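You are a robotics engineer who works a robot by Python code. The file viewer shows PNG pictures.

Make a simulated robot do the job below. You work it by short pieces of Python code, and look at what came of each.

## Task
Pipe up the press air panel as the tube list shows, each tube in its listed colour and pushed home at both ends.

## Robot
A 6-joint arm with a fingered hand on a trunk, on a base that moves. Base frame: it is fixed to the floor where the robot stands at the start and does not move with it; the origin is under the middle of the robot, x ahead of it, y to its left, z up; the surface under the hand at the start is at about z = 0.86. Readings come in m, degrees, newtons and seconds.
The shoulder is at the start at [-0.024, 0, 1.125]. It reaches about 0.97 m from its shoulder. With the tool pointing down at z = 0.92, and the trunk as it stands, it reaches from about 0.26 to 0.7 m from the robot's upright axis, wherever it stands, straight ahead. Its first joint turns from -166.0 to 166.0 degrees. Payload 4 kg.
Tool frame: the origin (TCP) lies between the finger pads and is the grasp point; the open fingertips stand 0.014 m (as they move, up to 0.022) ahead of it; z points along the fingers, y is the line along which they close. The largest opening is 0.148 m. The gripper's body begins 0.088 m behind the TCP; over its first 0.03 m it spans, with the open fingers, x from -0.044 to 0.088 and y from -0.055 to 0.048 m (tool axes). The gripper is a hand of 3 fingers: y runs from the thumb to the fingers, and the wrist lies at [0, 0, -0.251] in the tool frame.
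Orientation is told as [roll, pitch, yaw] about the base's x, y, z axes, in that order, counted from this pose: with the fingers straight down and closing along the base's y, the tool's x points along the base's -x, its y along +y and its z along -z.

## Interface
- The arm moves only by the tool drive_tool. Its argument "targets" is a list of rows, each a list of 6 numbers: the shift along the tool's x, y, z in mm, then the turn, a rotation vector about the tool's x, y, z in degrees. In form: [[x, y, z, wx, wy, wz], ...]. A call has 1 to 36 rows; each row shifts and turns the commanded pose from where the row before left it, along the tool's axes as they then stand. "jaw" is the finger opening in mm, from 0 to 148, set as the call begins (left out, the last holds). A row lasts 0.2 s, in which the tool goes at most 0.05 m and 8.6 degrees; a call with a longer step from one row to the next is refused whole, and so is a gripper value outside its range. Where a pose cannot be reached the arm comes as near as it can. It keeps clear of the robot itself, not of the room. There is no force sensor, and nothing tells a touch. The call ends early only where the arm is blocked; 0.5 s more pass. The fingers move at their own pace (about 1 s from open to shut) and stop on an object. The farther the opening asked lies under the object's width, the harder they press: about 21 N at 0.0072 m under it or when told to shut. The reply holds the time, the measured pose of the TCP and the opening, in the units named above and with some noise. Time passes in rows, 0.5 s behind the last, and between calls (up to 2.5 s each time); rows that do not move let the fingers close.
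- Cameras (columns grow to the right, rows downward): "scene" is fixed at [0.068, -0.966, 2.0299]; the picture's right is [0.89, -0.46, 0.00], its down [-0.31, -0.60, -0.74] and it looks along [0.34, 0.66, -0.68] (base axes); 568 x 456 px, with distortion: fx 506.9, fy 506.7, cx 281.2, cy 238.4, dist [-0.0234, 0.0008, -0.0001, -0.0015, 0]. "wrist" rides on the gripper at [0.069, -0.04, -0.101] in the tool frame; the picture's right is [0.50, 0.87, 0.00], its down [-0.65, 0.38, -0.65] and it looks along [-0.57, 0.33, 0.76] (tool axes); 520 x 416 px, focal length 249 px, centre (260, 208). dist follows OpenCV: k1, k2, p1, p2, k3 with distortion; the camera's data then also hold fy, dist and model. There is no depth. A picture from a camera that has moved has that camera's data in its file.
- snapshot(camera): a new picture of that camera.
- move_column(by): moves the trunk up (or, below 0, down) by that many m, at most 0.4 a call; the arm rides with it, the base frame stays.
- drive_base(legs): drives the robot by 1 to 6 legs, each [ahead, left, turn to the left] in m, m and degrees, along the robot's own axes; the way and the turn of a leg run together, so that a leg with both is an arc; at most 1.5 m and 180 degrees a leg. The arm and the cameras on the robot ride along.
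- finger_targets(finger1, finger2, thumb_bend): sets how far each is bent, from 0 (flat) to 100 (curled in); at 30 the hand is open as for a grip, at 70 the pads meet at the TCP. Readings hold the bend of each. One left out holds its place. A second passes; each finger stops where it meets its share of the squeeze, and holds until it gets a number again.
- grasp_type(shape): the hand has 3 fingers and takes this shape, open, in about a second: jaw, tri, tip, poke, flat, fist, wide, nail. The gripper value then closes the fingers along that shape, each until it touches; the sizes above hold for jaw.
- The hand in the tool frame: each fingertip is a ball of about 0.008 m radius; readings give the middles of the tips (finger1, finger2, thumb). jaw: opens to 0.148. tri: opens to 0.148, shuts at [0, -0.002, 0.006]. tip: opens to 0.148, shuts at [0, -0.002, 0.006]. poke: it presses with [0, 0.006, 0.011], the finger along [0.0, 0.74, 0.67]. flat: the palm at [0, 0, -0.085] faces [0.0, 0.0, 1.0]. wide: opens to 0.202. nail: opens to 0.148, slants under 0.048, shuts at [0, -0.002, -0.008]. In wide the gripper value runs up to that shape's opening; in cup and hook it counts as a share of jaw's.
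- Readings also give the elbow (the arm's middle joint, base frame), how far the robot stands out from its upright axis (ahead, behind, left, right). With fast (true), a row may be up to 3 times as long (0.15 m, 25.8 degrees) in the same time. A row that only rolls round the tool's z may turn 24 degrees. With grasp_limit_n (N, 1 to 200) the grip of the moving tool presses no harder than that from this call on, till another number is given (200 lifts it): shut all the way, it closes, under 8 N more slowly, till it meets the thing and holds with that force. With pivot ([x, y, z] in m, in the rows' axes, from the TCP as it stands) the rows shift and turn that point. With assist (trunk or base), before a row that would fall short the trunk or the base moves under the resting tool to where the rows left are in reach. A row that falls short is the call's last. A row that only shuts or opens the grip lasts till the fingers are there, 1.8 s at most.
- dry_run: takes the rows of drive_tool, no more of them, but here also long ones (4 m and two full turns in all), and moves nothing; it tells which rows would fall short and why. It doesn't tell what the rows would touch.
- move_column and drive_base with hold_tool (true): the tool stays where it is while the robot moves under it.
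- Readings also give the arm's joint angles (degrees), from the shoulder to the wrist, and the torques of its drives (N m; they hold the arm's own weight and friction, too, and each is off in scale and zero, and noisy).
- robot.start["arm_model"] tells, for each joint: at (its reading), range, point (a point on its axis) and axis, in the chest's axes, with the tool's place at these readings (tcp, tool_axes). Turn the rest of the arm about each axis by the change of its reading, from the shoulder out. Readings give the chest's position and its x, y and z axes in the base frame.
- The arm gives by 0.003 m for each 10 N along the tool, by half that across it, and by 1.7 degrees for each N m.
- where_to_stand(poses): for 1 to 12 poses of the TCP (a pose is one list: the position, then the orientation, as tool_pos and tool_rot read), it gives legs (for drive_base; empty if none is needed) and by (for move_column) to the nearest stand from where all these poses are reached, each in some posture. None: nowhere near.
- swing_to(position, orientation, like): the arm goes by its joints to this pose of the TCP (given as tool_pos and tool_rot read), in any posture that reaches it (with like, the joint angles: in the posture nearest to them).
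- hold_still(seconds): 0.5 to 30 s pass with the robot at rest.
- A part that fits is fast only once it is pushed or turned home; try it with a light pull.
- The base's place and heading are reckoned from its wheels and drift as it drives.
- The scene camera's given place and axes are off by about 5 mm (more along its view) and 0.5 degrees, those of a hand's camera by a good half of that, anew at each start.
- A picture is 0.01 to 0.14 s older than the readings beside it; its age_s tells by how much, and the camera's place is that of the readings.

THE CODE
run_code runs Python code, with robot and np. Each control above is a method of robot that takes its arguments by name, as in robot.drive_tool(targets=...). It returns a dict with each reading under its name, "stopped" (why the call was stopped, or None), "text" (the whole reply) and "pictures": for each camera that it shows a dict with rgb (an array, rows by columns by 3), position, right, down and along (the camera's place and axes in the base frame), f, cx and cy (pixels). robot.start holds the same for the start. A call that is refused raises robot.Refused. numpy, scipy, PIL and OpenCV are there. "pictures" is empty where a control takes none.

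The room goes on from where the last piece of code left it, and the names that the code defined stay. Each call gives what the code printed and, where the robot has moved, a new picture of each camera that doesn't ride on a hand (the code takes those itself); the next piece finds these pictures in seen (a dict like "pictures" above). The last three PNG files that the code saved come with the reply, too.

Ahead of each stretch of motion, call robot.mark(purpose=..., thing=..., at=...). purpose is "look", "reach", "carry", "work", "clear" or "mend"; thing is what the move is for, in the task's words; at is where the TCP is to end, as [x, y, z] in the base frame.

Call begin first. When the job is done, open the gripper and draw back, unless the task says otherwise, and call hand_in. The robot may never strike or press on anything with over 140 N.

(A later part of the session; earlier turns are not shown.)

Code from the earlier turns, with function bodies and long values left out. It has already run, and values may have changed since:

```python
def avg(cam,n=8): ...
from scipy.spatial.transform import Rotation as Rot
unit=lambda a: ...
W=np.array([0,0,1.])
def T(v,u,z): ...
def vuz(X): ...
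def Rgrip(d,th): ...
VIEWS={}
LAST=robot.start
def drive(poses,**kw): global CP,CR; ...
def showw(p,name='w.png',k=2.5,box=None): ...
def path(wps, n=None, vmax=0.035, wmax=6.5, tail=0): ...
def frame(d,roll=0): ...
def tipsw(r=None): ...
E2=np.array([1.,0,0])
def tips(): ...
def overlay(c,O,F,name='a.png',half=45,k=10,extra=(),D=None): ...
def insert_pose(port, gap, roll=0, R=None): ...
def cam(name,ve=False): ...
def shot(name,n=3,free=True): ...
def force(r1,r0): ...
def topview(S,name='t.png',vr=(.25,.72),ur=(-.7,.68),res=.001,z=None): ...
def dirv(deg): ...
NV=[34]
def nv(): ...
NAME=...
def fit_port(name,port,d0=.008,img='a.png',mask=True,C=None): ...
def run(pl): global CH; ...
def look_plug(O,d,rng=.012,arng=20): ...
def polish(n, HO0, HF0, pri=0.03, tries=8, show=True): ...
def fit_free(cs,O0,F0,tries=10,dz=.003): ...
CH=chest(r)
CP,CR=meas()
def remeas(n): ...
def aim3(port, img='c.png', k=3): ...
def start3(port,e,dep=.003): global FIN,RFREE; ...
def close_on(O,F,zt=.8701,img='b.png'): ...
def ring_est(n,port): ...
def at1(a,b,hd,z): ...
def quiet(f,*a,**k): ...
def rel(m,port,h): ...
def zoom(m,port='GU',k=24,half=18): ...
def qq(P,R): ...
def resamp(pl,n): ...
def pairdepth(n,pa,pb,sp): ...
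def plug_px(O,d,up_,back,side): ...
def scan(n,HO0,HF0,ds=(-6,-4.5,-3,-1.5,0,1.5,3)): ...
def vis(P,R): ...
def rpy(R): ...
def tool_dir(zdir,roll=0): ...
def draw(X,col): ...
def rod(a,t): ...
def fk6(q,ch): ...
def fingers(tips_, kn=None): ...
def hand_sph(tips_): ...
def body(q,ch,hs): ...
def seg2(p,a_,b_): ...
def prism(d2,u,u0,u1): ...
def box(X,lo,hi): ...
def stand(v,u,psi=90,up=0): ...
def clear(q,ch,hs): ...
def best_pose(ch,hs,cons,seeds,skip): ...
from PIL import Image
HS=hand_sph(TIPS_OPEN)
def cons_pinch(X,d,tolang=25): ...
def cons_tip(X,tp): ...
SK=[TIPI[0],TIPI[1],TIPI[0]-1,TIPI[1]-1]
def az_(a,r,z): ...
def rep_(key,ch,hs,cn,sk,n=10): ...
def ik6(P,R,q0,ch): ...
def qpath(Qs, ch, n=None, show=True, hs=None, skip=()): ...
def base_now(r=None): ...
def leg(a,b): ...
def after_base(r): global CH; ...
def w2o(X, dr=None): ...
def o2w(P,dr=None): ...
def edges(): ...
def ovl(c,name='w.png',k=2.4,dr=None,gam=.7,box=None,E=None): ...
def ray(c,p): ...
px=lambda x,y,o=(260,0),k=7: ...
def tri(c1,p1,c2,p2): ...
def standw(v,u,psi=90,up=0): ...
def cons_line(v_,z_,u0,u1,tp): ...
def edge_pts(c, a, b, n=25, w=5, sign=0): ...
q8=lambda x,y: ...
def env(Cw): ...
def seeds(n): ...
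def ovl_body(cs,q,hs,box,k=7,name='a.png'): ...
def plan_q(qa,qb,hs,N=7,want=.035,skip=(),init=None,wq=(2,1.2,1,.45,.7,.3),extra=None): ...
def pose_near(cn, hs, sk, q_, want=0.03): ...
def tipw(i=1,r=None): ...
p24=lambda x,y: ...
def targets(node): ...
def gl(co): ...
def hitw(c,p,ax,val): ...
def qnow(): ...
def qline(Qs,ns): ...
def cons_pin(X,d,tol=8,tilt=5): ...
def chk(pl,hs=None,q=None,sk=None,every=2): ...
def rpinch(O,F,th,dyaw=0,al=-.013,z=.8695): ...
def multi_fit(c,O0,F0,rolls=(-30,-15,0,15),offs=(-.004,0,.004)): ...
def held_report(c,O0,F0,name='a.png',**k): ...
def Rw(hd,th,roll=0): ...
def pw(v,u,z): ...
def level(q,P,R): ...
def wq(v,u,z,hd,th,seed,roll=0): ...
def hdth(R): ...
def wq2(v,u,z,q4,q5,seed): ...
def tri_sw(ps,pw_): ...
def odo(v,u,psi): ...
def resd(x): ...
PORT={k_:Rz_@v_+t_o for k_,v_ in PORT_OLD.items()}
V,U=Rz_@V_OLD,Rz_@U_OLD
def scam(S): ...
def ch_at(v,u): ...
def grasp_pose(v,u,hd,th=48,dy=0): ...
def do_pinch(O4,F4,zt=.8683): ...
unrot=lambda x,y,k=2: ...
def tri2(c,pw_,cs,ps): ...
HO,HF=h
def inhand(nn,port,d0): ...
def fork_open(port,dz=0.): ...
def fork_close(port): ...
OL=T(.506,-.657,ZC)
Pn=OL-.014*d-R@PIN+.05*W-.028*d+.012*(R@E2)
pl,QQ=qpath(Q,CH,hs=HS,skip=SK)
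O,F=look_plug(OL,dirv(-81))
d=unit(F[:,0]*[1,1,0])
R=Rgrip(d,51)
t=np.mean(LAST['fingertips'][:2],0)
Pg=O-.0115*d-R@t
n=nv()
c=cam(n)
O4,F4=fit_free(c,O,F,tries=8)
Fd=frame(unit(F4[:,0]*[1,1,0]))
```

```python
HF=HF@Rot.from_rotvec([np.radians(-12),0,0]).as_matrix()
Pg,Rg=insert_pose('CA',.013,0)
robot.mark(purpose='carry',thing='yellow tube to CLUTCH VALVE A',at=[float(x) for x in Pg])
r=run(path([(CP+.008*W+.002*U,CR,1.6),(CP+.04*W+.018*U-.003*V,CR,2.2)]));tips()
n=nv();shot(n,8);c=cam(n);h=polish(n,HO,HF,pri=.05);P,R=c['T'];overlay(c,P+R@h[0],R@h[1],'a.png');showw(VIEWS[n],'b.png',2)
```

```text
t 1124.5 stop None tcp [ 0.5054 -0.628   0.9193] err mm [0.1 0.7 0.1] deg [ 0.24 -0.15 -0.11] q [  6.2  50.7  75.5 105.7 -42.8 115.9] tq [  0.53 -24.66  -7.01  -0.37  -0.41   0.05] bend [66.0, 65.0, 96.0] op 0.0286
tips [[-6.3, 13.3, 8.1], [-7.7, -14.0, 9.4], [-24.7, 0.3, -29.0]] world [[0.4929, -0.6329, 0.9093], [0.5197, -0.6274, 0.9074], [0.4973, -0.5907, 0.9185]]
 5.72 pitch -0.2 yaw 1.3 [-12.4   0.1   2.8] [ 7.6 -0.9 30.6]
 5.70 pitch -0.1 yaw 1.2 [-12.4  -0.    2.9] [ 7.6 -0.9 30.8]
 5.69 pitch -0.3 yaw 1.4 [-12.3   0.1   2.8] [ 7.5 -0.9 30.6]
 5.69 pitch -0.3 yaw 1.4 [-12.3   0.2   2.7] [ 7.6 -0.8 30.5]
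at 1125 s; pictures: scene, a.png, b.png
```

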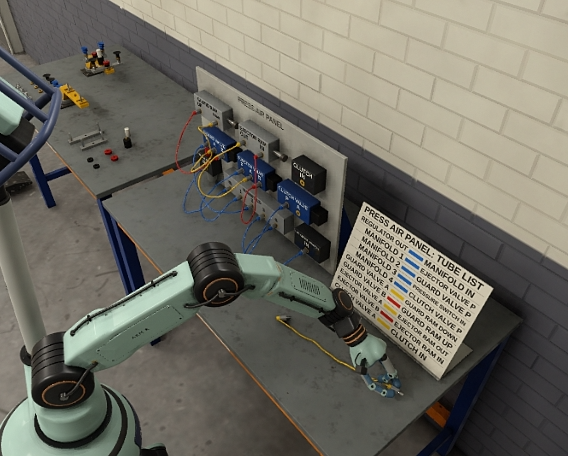

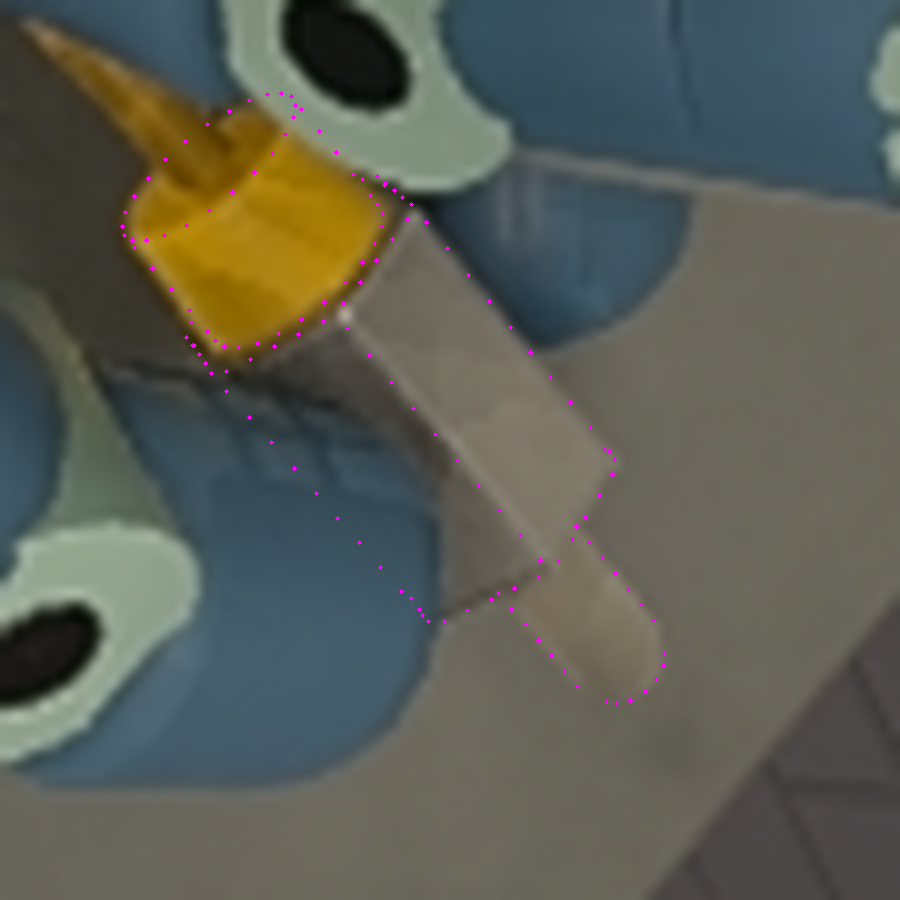

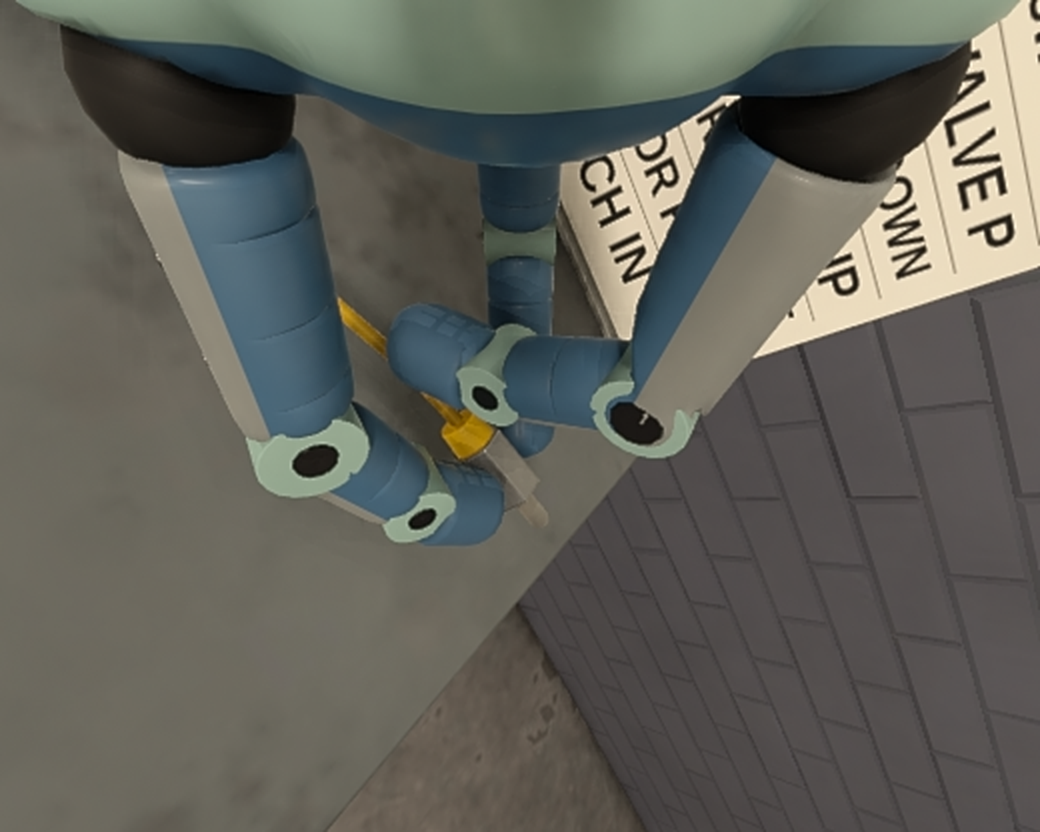

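```python
HO,HF=h;REF=n
S=avg('scene',6);topview(S,'t.png',vr=(.34,.62),ur=(-.6,-.1),res=.0004)
```

```text
at 1125 s; pictures: t.png
```

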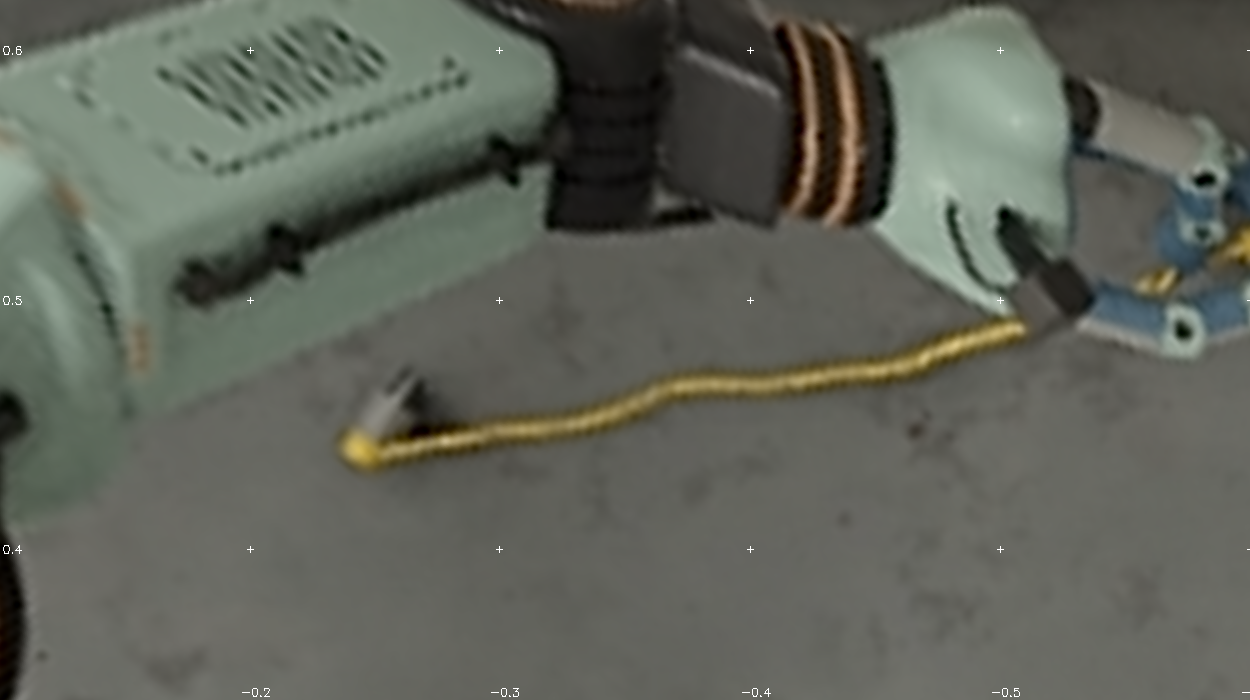

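```python
Q=[qnow()]
for w in [(.492,-.578,1.022,-68,51),(.47,-.485,1.145,-55,51),(.447,-.385,1.22,-42,50),(.437,-.33,1.24,-34,50)]: Q.append(wq(*w,Q[-1]))
pl,QQ=qpath(Q,CH,n=20,hs=HS,skip=SK,show=False)
r=run(pl);tips()
n=nv();shot(n,3);c=cam(n);h=polish(n,HO,HF,pri=.05,tries=4);showw(VIEWS[n],'b.png',2)
S=avg('scene',3);topview(S,'t.png',vr=(.26,.64),ur=(-.55,0),res=.0005)
```

```text
(0.492, -0.578, 1.022, -68, 51) [  4  34  90 104 -38 111]  [153 486 273 315 154]
(0.47, -0.485, 1.145, -55, 51) [ -3  14 101 112 -36  95]  [276 518 278 324 226]
(0.447, -0.385, 1.22, -42, 50) [-11   1 106 123 -38  78]  [351 548 253 289 280]
(0.437, -0.33, 1.24, -34, 50) [-17  -4 109 126 -37  73]  [371 560 249 280 299]
t 1129.0 stop None tcp [ 0.4382 -0.3291  1.2414] err mm [-0.7  0.4  1.4] deg [-0.05  0.28 -0.15] q [-16.8  -3.8 108.4 125.8 -37.5  72.5] tq [  0.14 -12.1   -7.63  -0.41   0.35   0.03] bend [66.0, 65.0, 95.0] op 0.0283
tips [[-5.4, 11.6, 8.0], [-7.8, -14.0, 9.4], [-24.7, 0.3, -29.0]] world [[0.4339, -0.3402, 1.2322], [0.4478, -0.3188, 1.2293], [0.4065, -0.308, 1.2413]]
 7.38 pitch 0.5 yaw 1.9 [-12.8   0.1   4.4] [ 7.3 -2.  31.8]
 7.37 pitch 0.4 yaw 2.0 [-12.7   0.2   4.2] [ 7.3 -1.9 31.6]
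 7.35 pitch 0.3 yaw 1.9 [-12.8   0.1   4.4] [ 7.3 -2.  31.8]
 6.49 pitch 0.2 yaw 0.0 [-11.1   1.6   1.8] [ 8.1  0.4 28.9]
at 1131 s; pictures: scene, b.png, t.png
```

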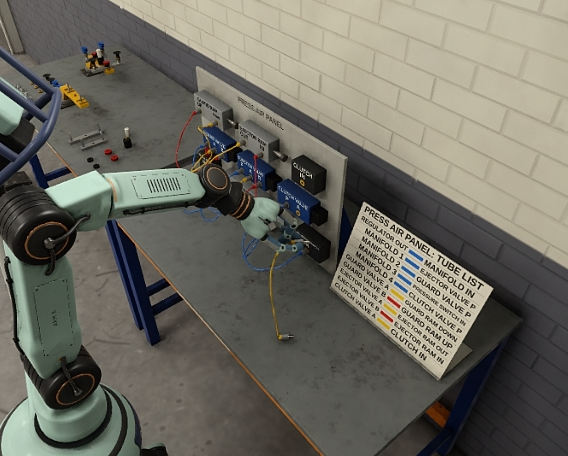

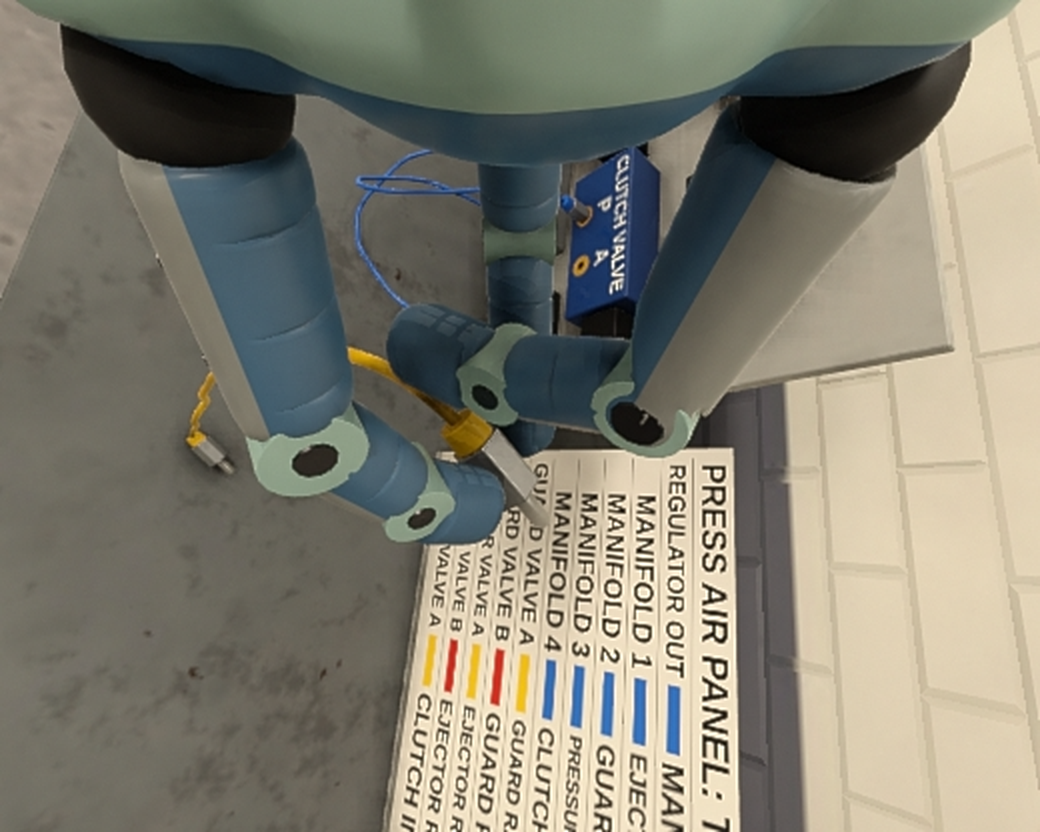

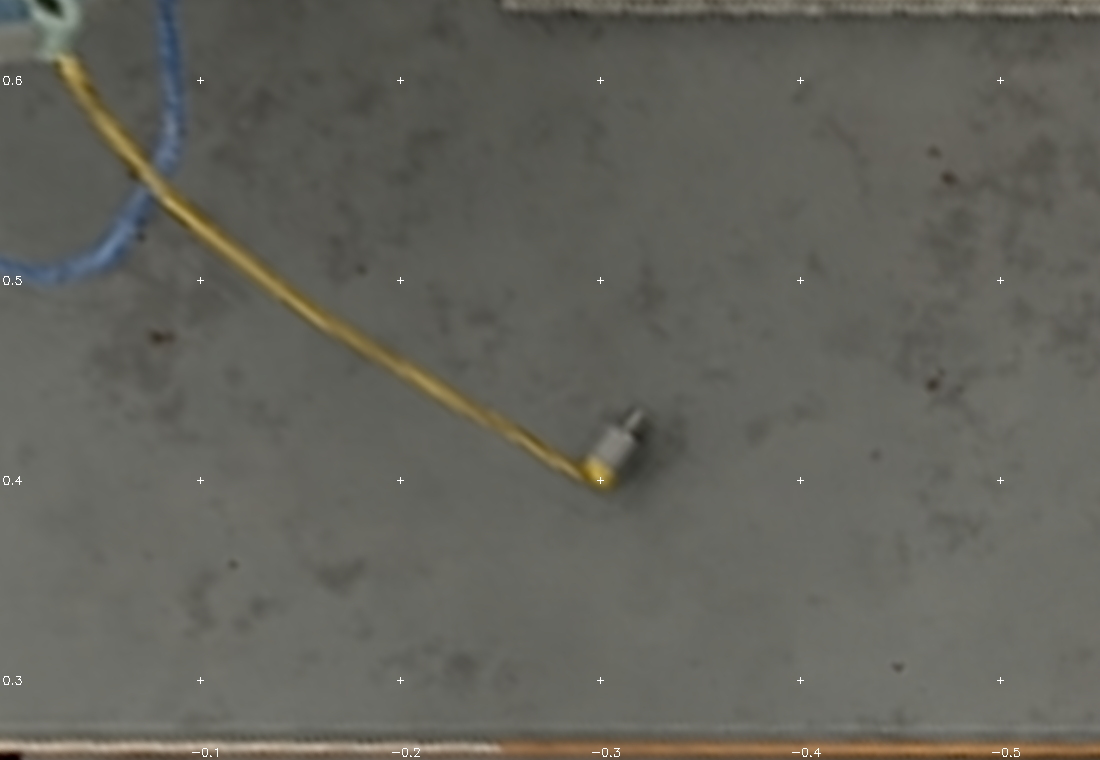

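```python
HO,HF=h;REF=n
PORT['CA']=T(.6418,-.0985,1.0608)
Pg,Rg=insert_pose('CA',.014,-2);print(np.round(vuz(Pg),4),hdth(Rg),qq(Pg,Rg))
robot.mark(purpose='carry',thing='yellow tube to CLUTCH VALVE A',at=[float(x) for x in Pg])
Q=[qnow()]
for w in [(.468,-.25,1.225,-24,50),(.512,-.165,1.178,-12,50)]: Q.append(wq(*w,Q[-1]))
Q.append(ik6(Pg-.045*V+.03*W-.007*U,Rg,Q[-1],CH)[0]);Q.append(ik6(Pg-.012*V+.002*W,Rg,Q[-1],CH)[0]);Q.append(ik6(Pg,Rg,Q[-1],CH)[0])
pl,QQ=qpath(Q,CH,n=18,hs=HS,skip=SK);pl[-1]=(Pg,Rg)
r=run(pl)
n=nv();shot(n,8,free=False);c=cam(n);tips()
C1,C0=ring_est(n,'CA')
sh=np.mean(LAST['fingertips'][:2],0)-np.mean(VIEWS[REF]['r']['fingertips'][:2],0)
h=polish(n,HO+sh,HF,pri=.05);P,R=c['T'];overlay(c,P+R@h[0],R@h[1],'a.png',extra=[C1])
showw(VIEWS[n],'b.png',2);S=avg('scene',3);topview(S,'t.png',vr=(.26,.64),ur=(-.55,0),res=.0005)
```

```text
[ 0.5989 -0.099   1.0758] (-2, 50, 2) [[-30, 28, 92, -75, 19, -98], [-30, 28, 92, 105, -19, 82]]
(0.468, -0.25, 1.225, -24, 50) [-24   0 107 123 -34  73]  [356 532 207 228 268]
(0.512, -0.165, 1.178, -12, 50) [-29   9 104 117 -27  76]  [309 492 166 179 230]
[-18  -3 108 125 -37  73] [ 0.444 -0.319  1.238] clear {'table': 369, 'wall': 556, 'panel': 242, 'gusset': 272, 'list': 294}
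[-21  -2 108 124 -36  73] [ 0.457 -0.289  1.232] clear {'table': 363, 'wall': 544, 'panel': 224, 'gusset': 251, 'list': 281}
[-24   0 107 123 -34  73] [ 0.472 -0.251  1.223] clear {'table': 354, 'wall': 530, 'panel': 205, 'gusset': 226, 'list': 265}
[-27   4 106 121 -31  74] [ 0.493 -0.212  1.205] clear {'table': 336, 'wall': 512, 'panel': 186, 'gusset': 199, 'list': 247}
[-29   8 104 117 -27  76] [ 0.513 -0.172  1.18 ] clear {'table': 311, 'wall': 493, 'panel': 167, 'gusset': 179, 'list': 230}
[-30  13 103 111 -23  79] [ 0.535 -0.14   1.148] clear {'table': 279, 'wall': 473, 'panel': 147, 'gusset': 163, 'list': 209}
[-31  19 100 105 -20  83] [ 0.554 -0.113  1.113] clear {'table': 244, 'wall': 455, 'panel': 129, 'gusset': 145, 'list': 194}
[-31  24  96 103 -19  84] [ 0.578 -0.101  1.087] clear {'table': 218, 'wall': 432, 'panel': 106, 'gusset': 124, 'list': 178}
[-30  27  93 104 -19  83] [ 0.595 -0.099  1.077] clear {'table': 208, 'wall': 415, 'panel': 89, 'gusset': 108, 'list': 166}
[-30  28  92 105 -19  82] [ 0.599 -0.099  1.076] clear {'table': 207, 'wall': 411, 'panel': 85, 'gusset': 105, 'list': 163}
rows 18 max step 25.7 2.9
t 1135.7 stop None tcp [ 0.5994 -0.097   1.0774] err mm [0.5 2.  1.6] deg [ 0.2  -0.24  0.09] q [-30.1  27.7  92.1 104.1 -18.4  83.1] tq [ -1.04 -20.01  -7.72  -0.13   0.18   0.03] bend [66.0, 65.0, 96.0] op 0.0282
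tips [[-5.4, 11.6, 8.0], [-7.8, -14.0, 9.4], [-24.7, 0.3, -29.0]] world [[0.6016, -0.109, 1.0685], [0.602, -0.0835, 1.0649], [0.5613, -0.0961, 1.0772]]
los [ 0.61  0.37 -0.7 ] plane [-0.   0.3  1. ] size [ 1.7  1.4 -1. ] free blur 0.28 [ 3.2  2.2 -2.6] 120
 6.58 pitch 0.5 yaw 0.2 [-12.7  -0.2   4.2] [ 7.4 -1.5 31.6]
 6.48 pitch 1.6 yaw -0.1 [-12.6  -0.1   4.3] [ 7.7 -1.3 31.3]
 6.45 pitch 2.0 yaw -0.2 [-12.9  -0.4   5. ] [ 7.6 -1.5 31.9]
 6.43 pitch 1.6 yaw 0.0 [-12.5   0.    4.2] [ 7.7 -1.2 31.1]
at 1136 s; pictures: scene, a.png, b.png, t.png
```

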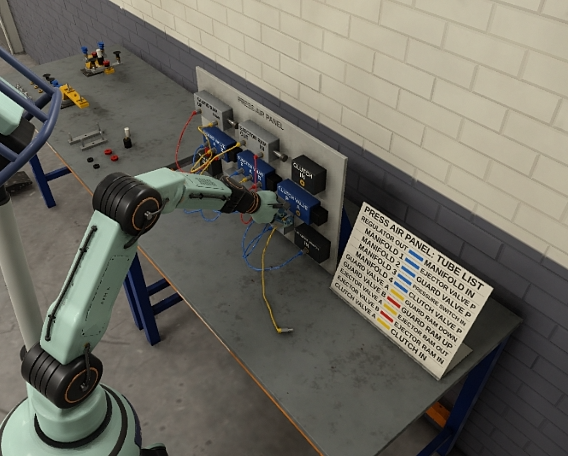

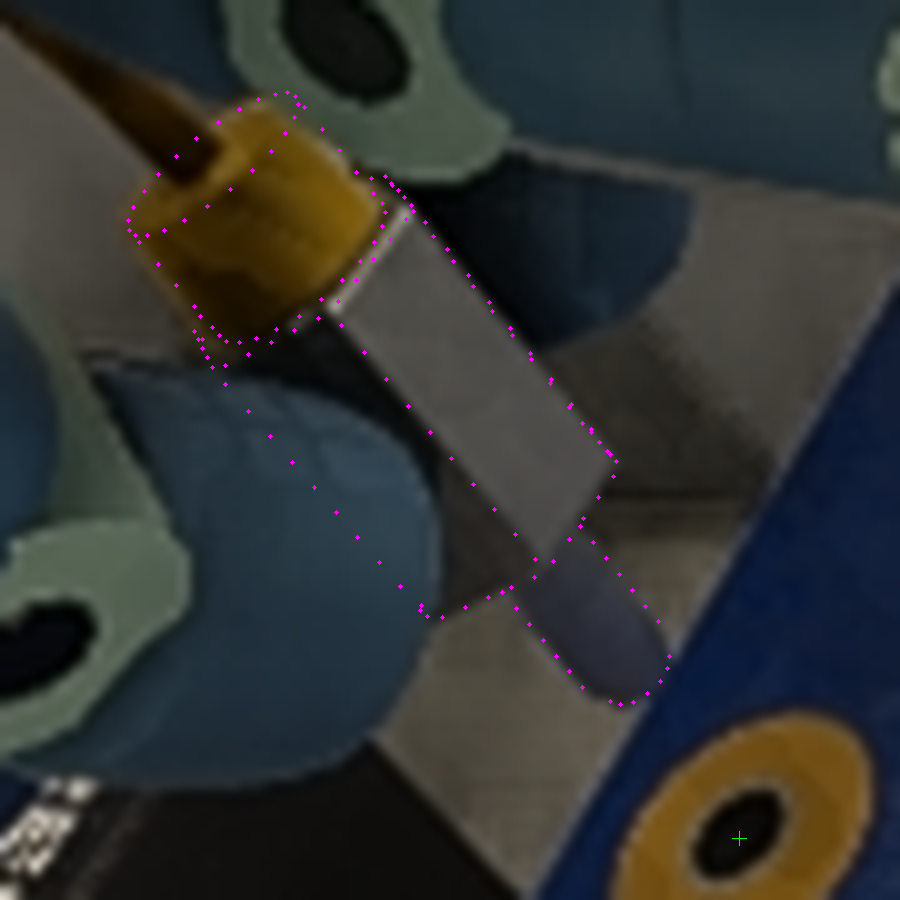

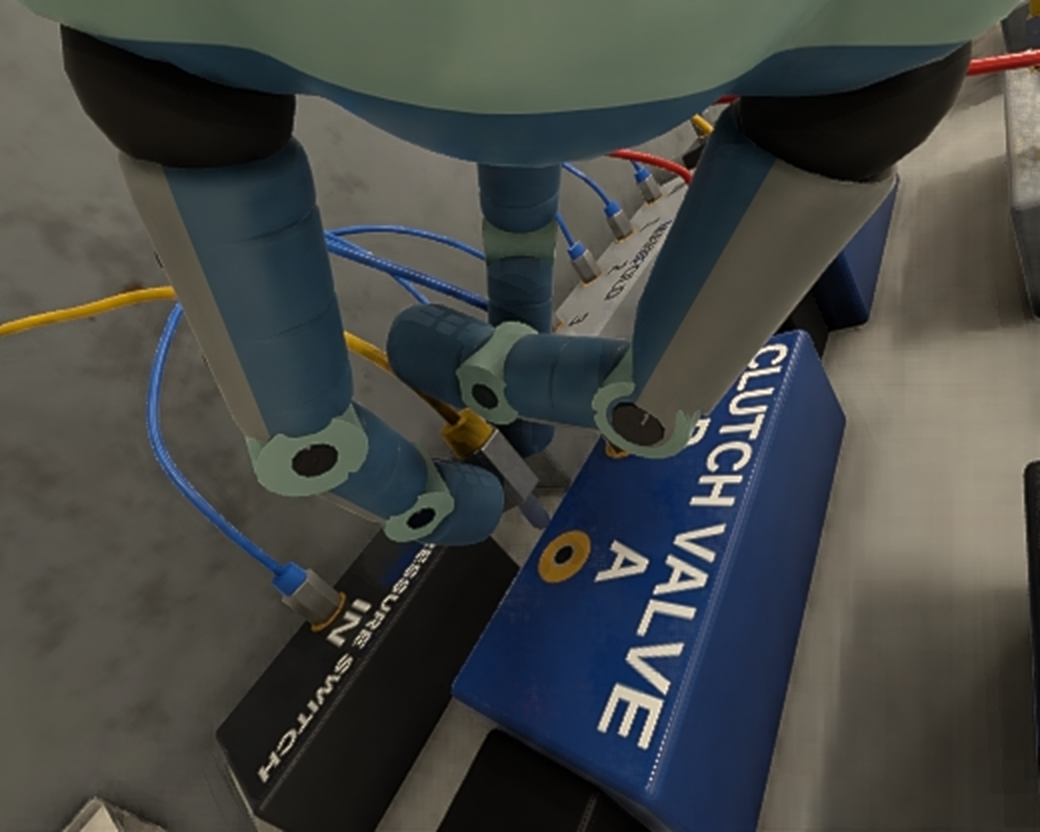

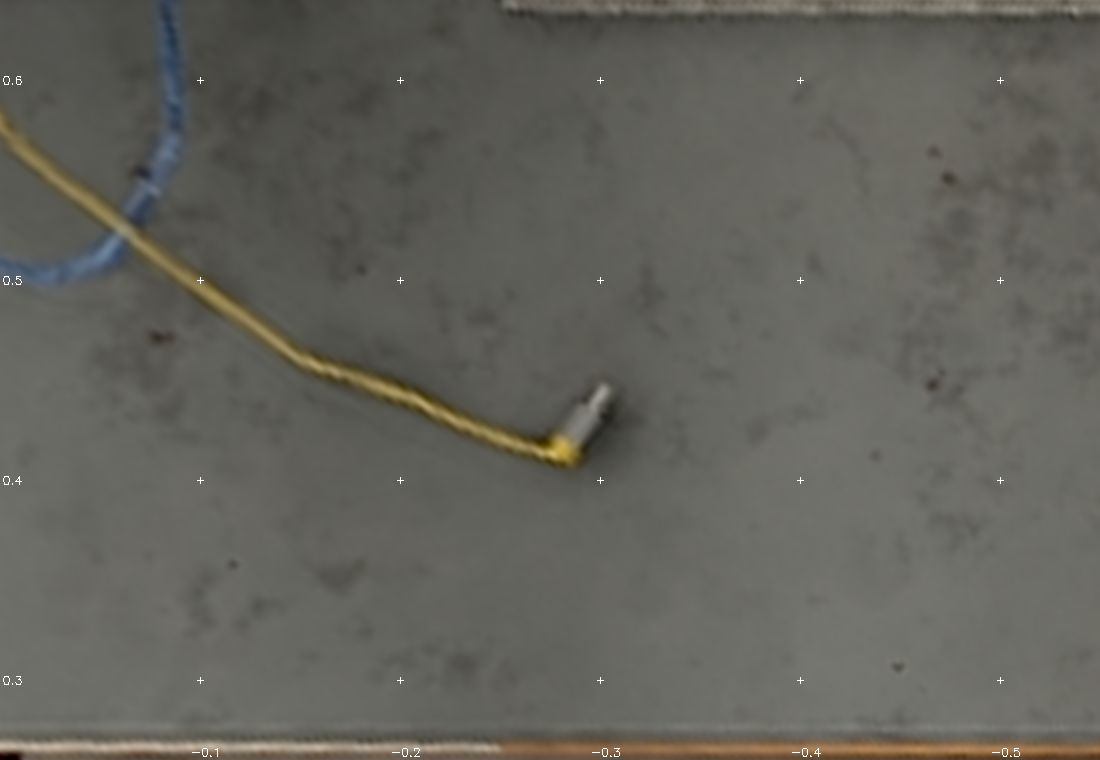

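```python
HO,HF=h;REF=n;CW=C1.copy();PORT['CA']=CW.copy()
robot.mark(purpose='work',thing='push the tube home in '+NAME['CA'],at=[float(x) for x in CP+.025*V])
e=aim3('CA','c.png');lat=e-(e@V)*V;g=e@V-.003;lat=lat-np.sign(lat@U)*min(abs(lat@U),.0005)*U
RFREE=drive([(CP+lat*min(1,k*2)+k*g*V,CR) for k in(.3,.6,.85,1)]);tips()
n=nv();shot(n,8,free=False);h=polish(n,HO,HF,pri=.08);HO,HF=h
ring_est(n,'CA')
e=aim3('CA','a.png');Image.fromarray(zoom(n,'CA',16)).save('b.png')
```

```text
W454 ring moved [-0.  0. -0.] port - tip mm [14.15 -1.51 -1.12] axis left -1.8 up 1.0
t 1137.0 stop None tcp [ 0.6092 -0.0996  1.0761] err mm [-0.8  0.4  1.4] deg [ 0.2  -0.24  0.09] q [-29.5  29.   89.8 107.3 -18.2  79.5] tq [ -1.24 -20.7   -7.45  -0.3    0.17   0.13] bend [66.0, 65.0, 97.0] op 0.0283
tips [[-5.4, 11.6, 8.0], [-7.8, -14.0, 9.4], [-24.7, 0.3, -29.0]] world [[0.6115, -0.1115, 1.0672], [0.6119, -0.086, 1.0636], [0.5712, -0.0986, 1.0759]]
 6.88 pitch 2.4 yaw -0.6 [-12.7  -0.2   4.4] [ 8.  -1.1 31.2]
 6.87 pitch 1.6 yaw -0.3 [-12.2   0.4   3.4] [ 8.1 -0.7 30.3]
 6.85 pitch 1.0 yaw -0.2 [-12.5   0.1   3.6] [ 7.9 -0.9 31. ]
 6.83 pitch 2.3 yaw -0.6 [-12.7  -0.3   4.5] [ 7.9 -1.2 31.3]
los [ 0.57  0.4  -0.72] plane [-0.   0.2 -0.6] size [ 1.6  1.4 -2.6] free blur 0.56 [ 5.   3.8 -7. ] 104
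W456 ring moved [-0.3  0.  -0.2] port - tip mm [ 3.74  1.11 -0.88] axis left -2.2 up 1.7
at 1137 s; pictures: scene, c.png, a.png, b.png
```

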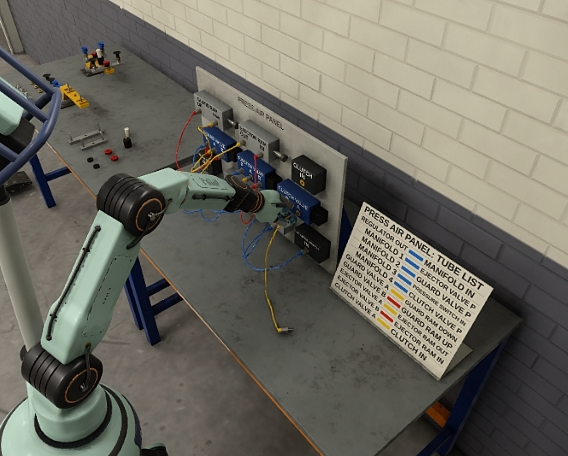

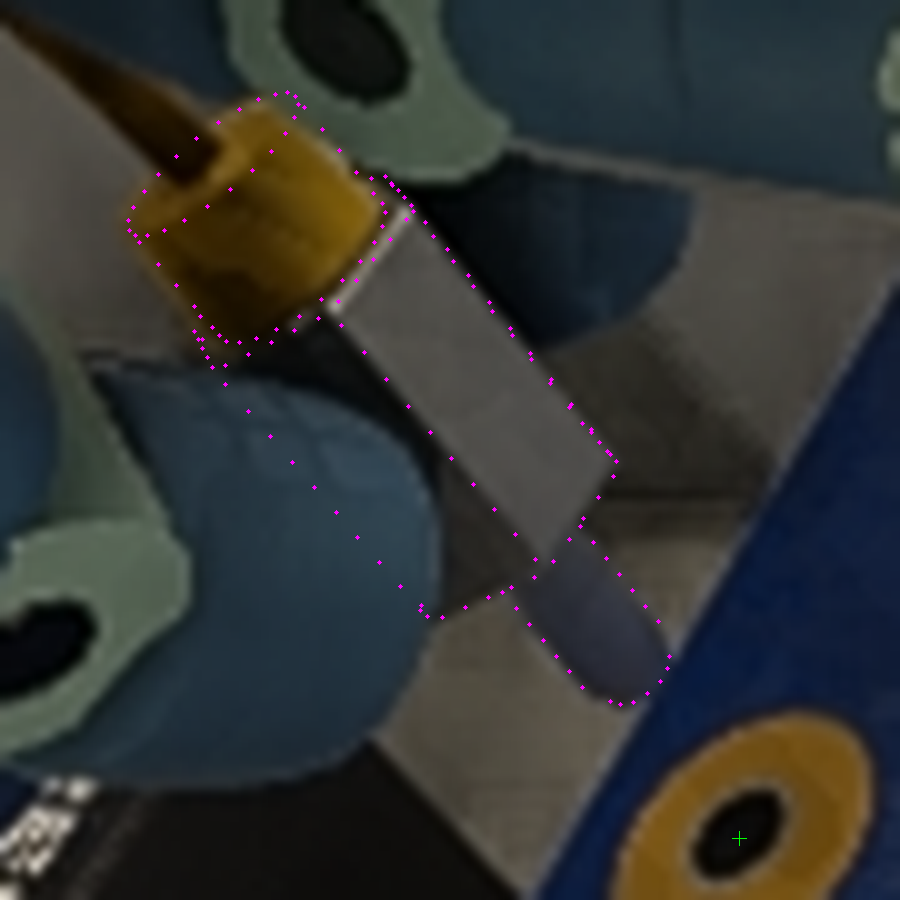

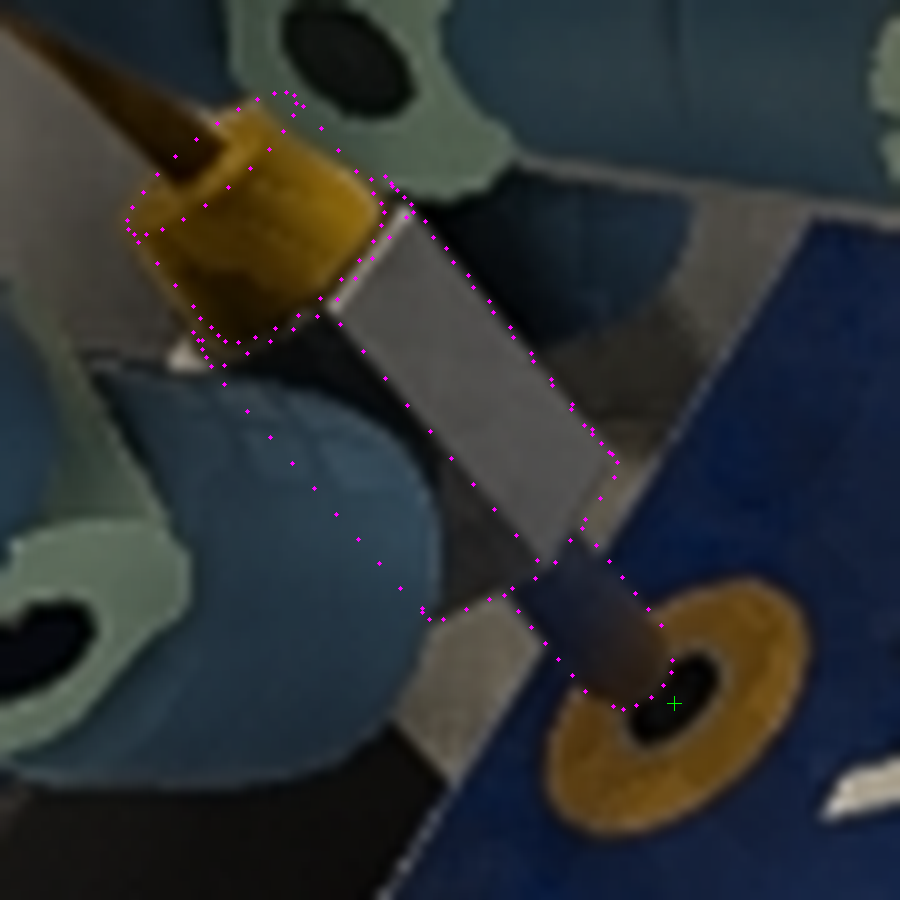

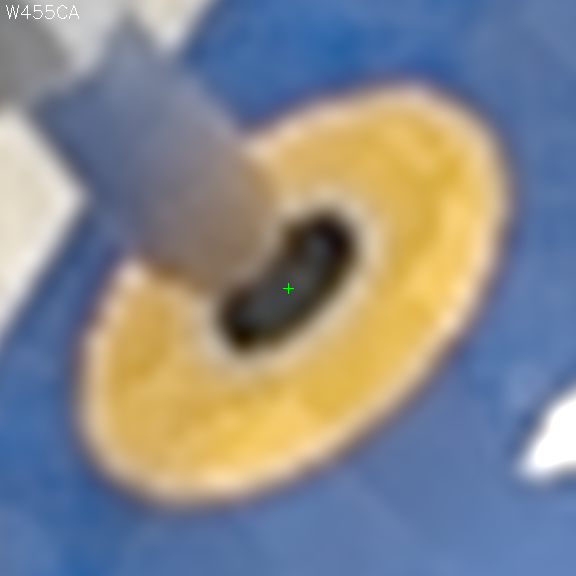

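```python
r=drive([(CP+(.0007*U-.0005*W)*min(1,1.6*k)+k*.0029*V,CR) for k in(.35,.7,1)]);print('force',np.round(force(r,RFREE),1));tips()
n=nv();shot(n,6,free=False);h=polish(n,HO,HF,pri=.08)
e=aim3('CA','a.png');Image.fromarray(zoom(n,'CA',16)).save('b.png')
```

```text
t 1138.0 stop None tcp [ 0.6132 -0.0992  1.0747] err mm [0.3 0.1 0.5] deg [ 0.2  -0.24  0.09] q [-29.5  29.7  88.7 108.4 -18.3  78.3] tq [ -1.82 -21.52  -7.03  -0.28   0.15   0.13] bend [66.0, 65.0, 96.0] op 0.0283
force [-2.7  0.2  1.3]
tips [[-5.4, 11.6, 8.0], [-7.8, -14.0, 9.4], [-24.7, 0.3, -29.0]] world [[0.6154, -0.1112, 1.0658], [0.6158, -0.0857, 1.0622], [0.5751, -0.0983, 1.0745]]
 6.71 pitch 1.4 yaw -0.0 [-12.    0.2   3.8] [ 7.6 -1.  30.6]
 6.69 pitch 1.0 yaw 0.4 [-12.3   0.1   4.1] [ 7.5 -1.3 31.1]
 6.63 pitch -0.0 yaw 0.5 [-12.5   0.1   3.9] [ 7.3 -1.4 31.3]
 6.62 pitch 0.2 yaw 0.4 [-12.6  -0.1   4.1] [ 7.3 -1.5 31.5]
W458 ring moved [-0.7 -0.3 -0.7] port - tip mm [-0.79 -0.07 -0.07] axis left -2.1 up 1.7
at 1138 s; pictures: scene, a.png, b.png
```

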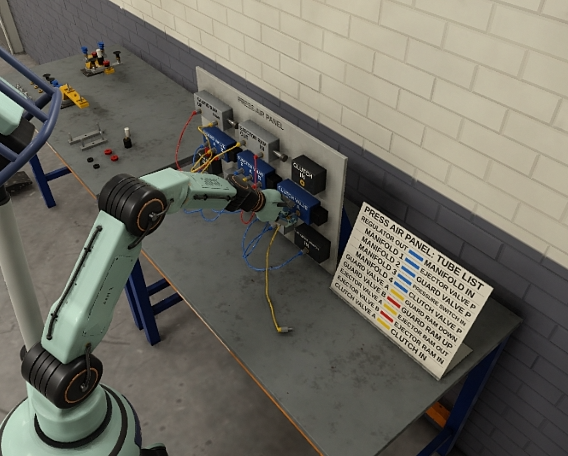

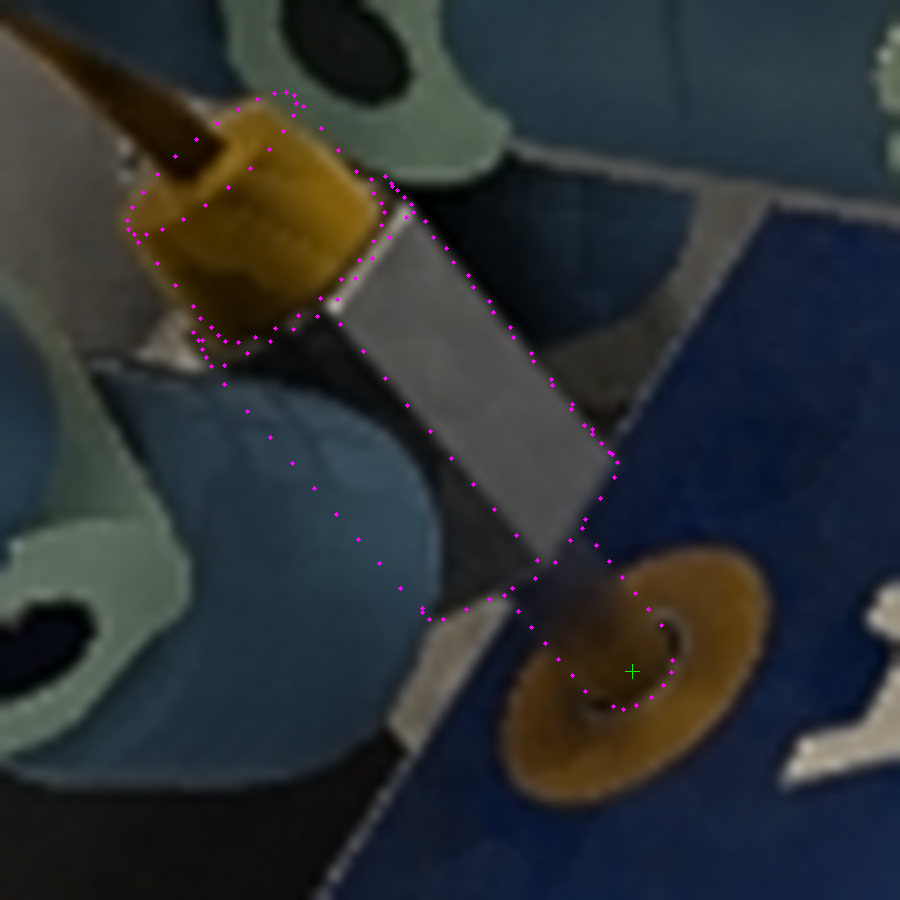

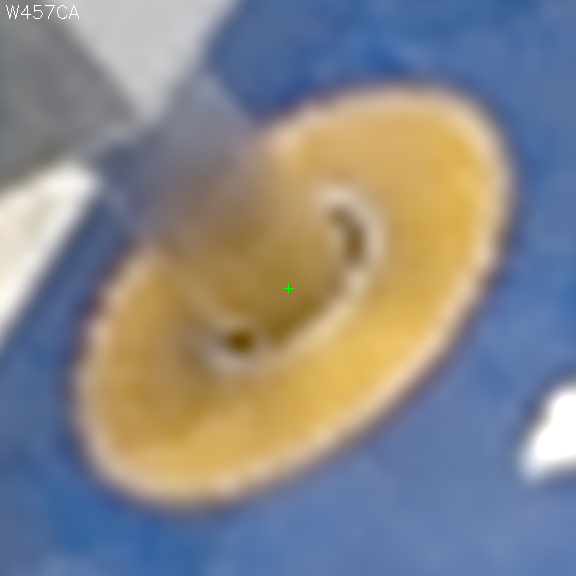

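```python
r=drive([(CP+k*(.0036*V-.0003*W),CR) for k in(.3,.65,1)]);f=force(r,RFREE);print('force',np.round(f,1));tips()
n=nv();shot(n,4,free=False);dd=fit_port(n,'CA',img='b.png')[0];Image.fromarray(zoom(n,'CA',16)).save('c.png')
if dd<.0114 and f[0]<3.5:
    g=dd-.0055;r=drive([(CP+k*(g*V-.0003*W),CR) for k in(.35,.7,1)]);print('force',np.round(force(r,RFREE),1));tips()
    n=nv();shot(n,4,free=False);dd=fit_port(n,'CA')[0]
```

```text
t 1138.9 stop None tcp [ 0.6168 -0.0996  1.0737] err mm [ 0.3 -0.3 -0.2] deg [ 0.2  -0.24  0.09] q [-29.2  30.2  88.  109.2 -18.1  77.3] tq [  0.06 -21.81  -7.65  -0.35   0.02   0.13] bend [66.0, 65.0, 95.0] op 0.0283
force [ 1.  -1.1  0.5]
tips [[-5.4, 11.6, 8.0], [-8.1, -14.0, 9.1], [-24.7, 0.3, -29.0]] world [[0.619, -0.1116, 1.0648], [0.619, -0.0861, 1.0612], [0.5787, -0.0987, 1.0735]]
W459 shoulder off face 11.2 mm roll,pitch,yaw [-29.6  -3.    1.3] score 6.98 pinch in plug [-11.9   0.3   3.9] ring-map [-0.   0.2 -1.3]
t 1141.0 stop None tcp [ 0.6191 -0.0999  1.0748] err mm [-3.1 -0.6  1.2] deg [ 0.2  -0.14  0.08] q [-29.2  30.7  87.  110.9 -18.3  75.5] tq [  0.02 -20.93  -9.35  -0.49   0.24   0.12] bend [66.0, 65.0, 95.0] op 0.0282
force [ 5.2 -0.7 -0. ]
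tips [[-6.3, 13.1, 7.6], [-9.3, -12.0, 8.7], [-24.7, 0.3, -29.0]] world [[0.6204, -0.1133, 1.0655], [0.6201, -0.0883, 1.0617], [0.581, -0.0989, 1.0747]]
W460 shoulder off face 9.5 mm roll,pitch,yaw [-30.3  -4.1   1.9] score 7.17 pinch in plug [-12.   -1.1   4.4] ring-map [-0.   0.4 -1.1]
at 1141 s; pictures: scene, b.png, c.png, a.png
```

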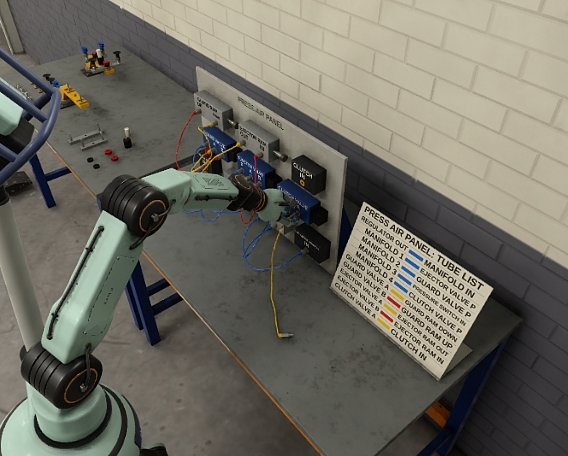

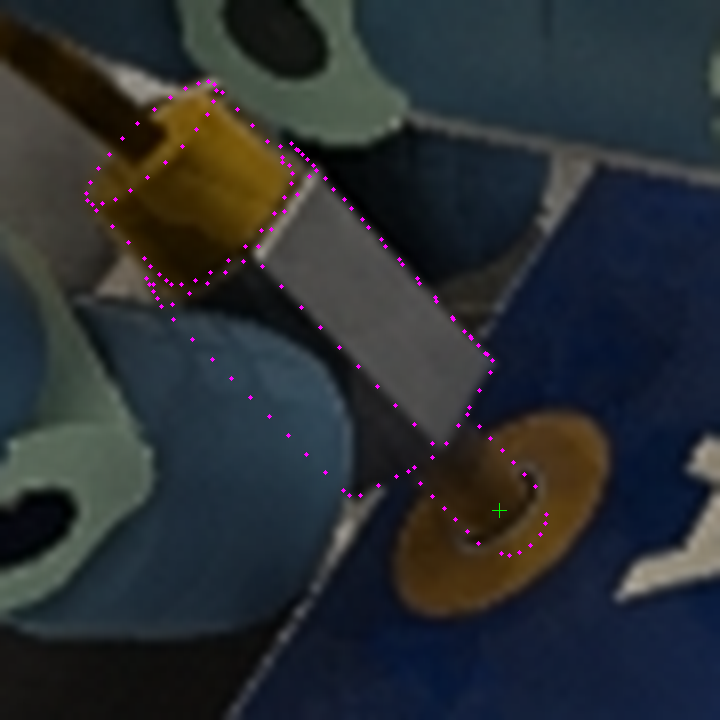

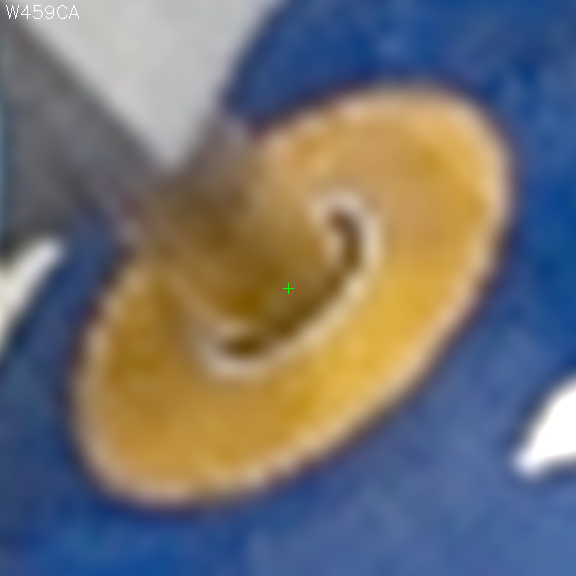

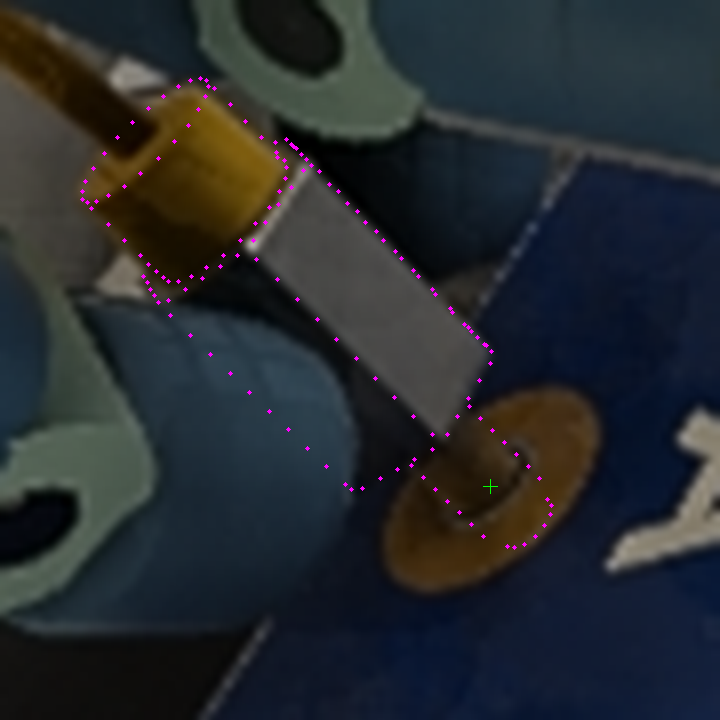

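```python
r=drive([(CP+k*(.0015*W+.0012*U+.0018*V),CR) for k in(.5,1)]);print('force',np.round(force(r,RFREE),1));tips()
n=nv();shot(n,5,free=False);dd=fit_port(n,'CA')[0]
```

```text
t 1141.5 stop None tcp [ 0.6225 -0.0989  1.0761] err mm [-1.4 -0.8  1. ] deg [ 0.2  -0.14  0.08] q [-29.2  30.9  86.3 112.2 -18.5  74.2] tq [ -0.25 -22.28  -8.65  -0.47   0.3    0.05] bend [66.0, 65.0, 96.0] op 0.0282
force [ 2.9 -0.5  1.2]
tips [[-6.3, 13.1, 7.6], [-9.3, -12.0, 8.7], [-24.7, 0.3, -29.0]] world [[0.6238, -0.1124, 1.0668], [0.6235, -0.0873, 1.063], [0.5844, -0.098, 1.076]]
W461 shoulder off face 6.4 mm roll,pitch,yaw [-30.2  -1.1   1.5] score 7.52 pinch in plug [-11.7  -0.4   3.4] ring-map [0. 0. 0.]
at 1142 s; pictures: scene, a.png
```

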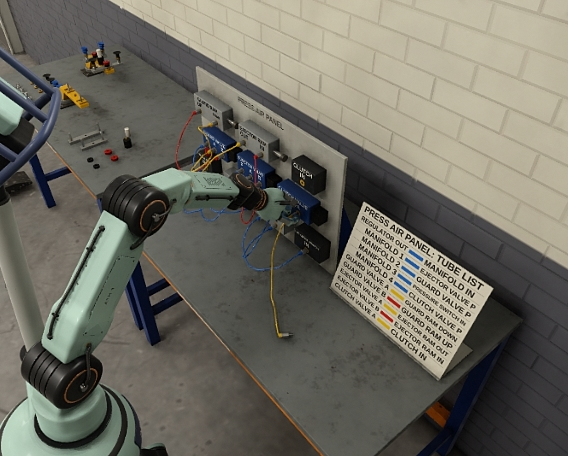

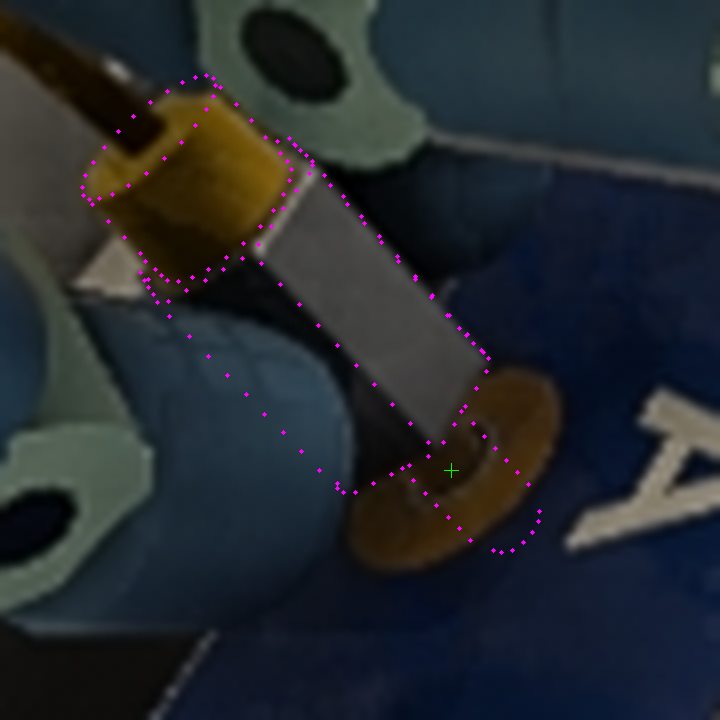

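```python
r0=fork_open('CA',-.0006)
```

```text
t 1143.2 stop None tcp [ 0.624  -0.099   1.0759] err mm [ 0.1 -0.9  0.8] deg [ 0.2  -0.14  0.08] q [-29.2  31.1  86.1 111.9 -18.4  74.5] tq [ -1.25 -21.27  -7.41  -0.22   0.25   0.09] bend [62.0, 62.0, 96.0] op 0.0279
tips [[-10.9, 19.6, 6.9], [-12.4, -19.0, 6.5], [-24.7, 0.3, -29.0]] world [[0.6216, -0.1189, 1.0637], [0.6216, -0.0804, 1.0616], [0.5859, -0.0981, 1.0758]]
W462 shoulder off face 6.3 mm roll,pitch,yaw [26.  -2.6  0.8] score 6.93 pinch in plug [-14.3  -0.3   2.6] ring-map [-0.  -0.  -0.8]
to fork [-28.1   0.1  -8.5]
t 1144.1 stop None tcp [ 0.5958 -0.0988  1.0673] err mm [ 0.  -0.7  0.7] deg [ 0.19 -0.34  0.09] q [-29.9  28.2  93.1  99.4 -17.9  87.9] tq [ -1.38 -19.91  -7.3   -0.17  -0.01   0.08] bend [62.0, 62.0, 96.0] op 0.028
W463 shoulder off face 6.4 mm roll,pitch,yaw [-34.1  -2.8   1.6] score 6.87 pinch in plug [-41.9   0.9  -4.6] ring-map [-0.  -0.3 -0.8]
fork - collar rear [-8.6  0.6  0.2] fork - ring [-42.9  -0.4  -1.5]
at 1144 s; pictures: scene, b.png, c.png, a.png
```

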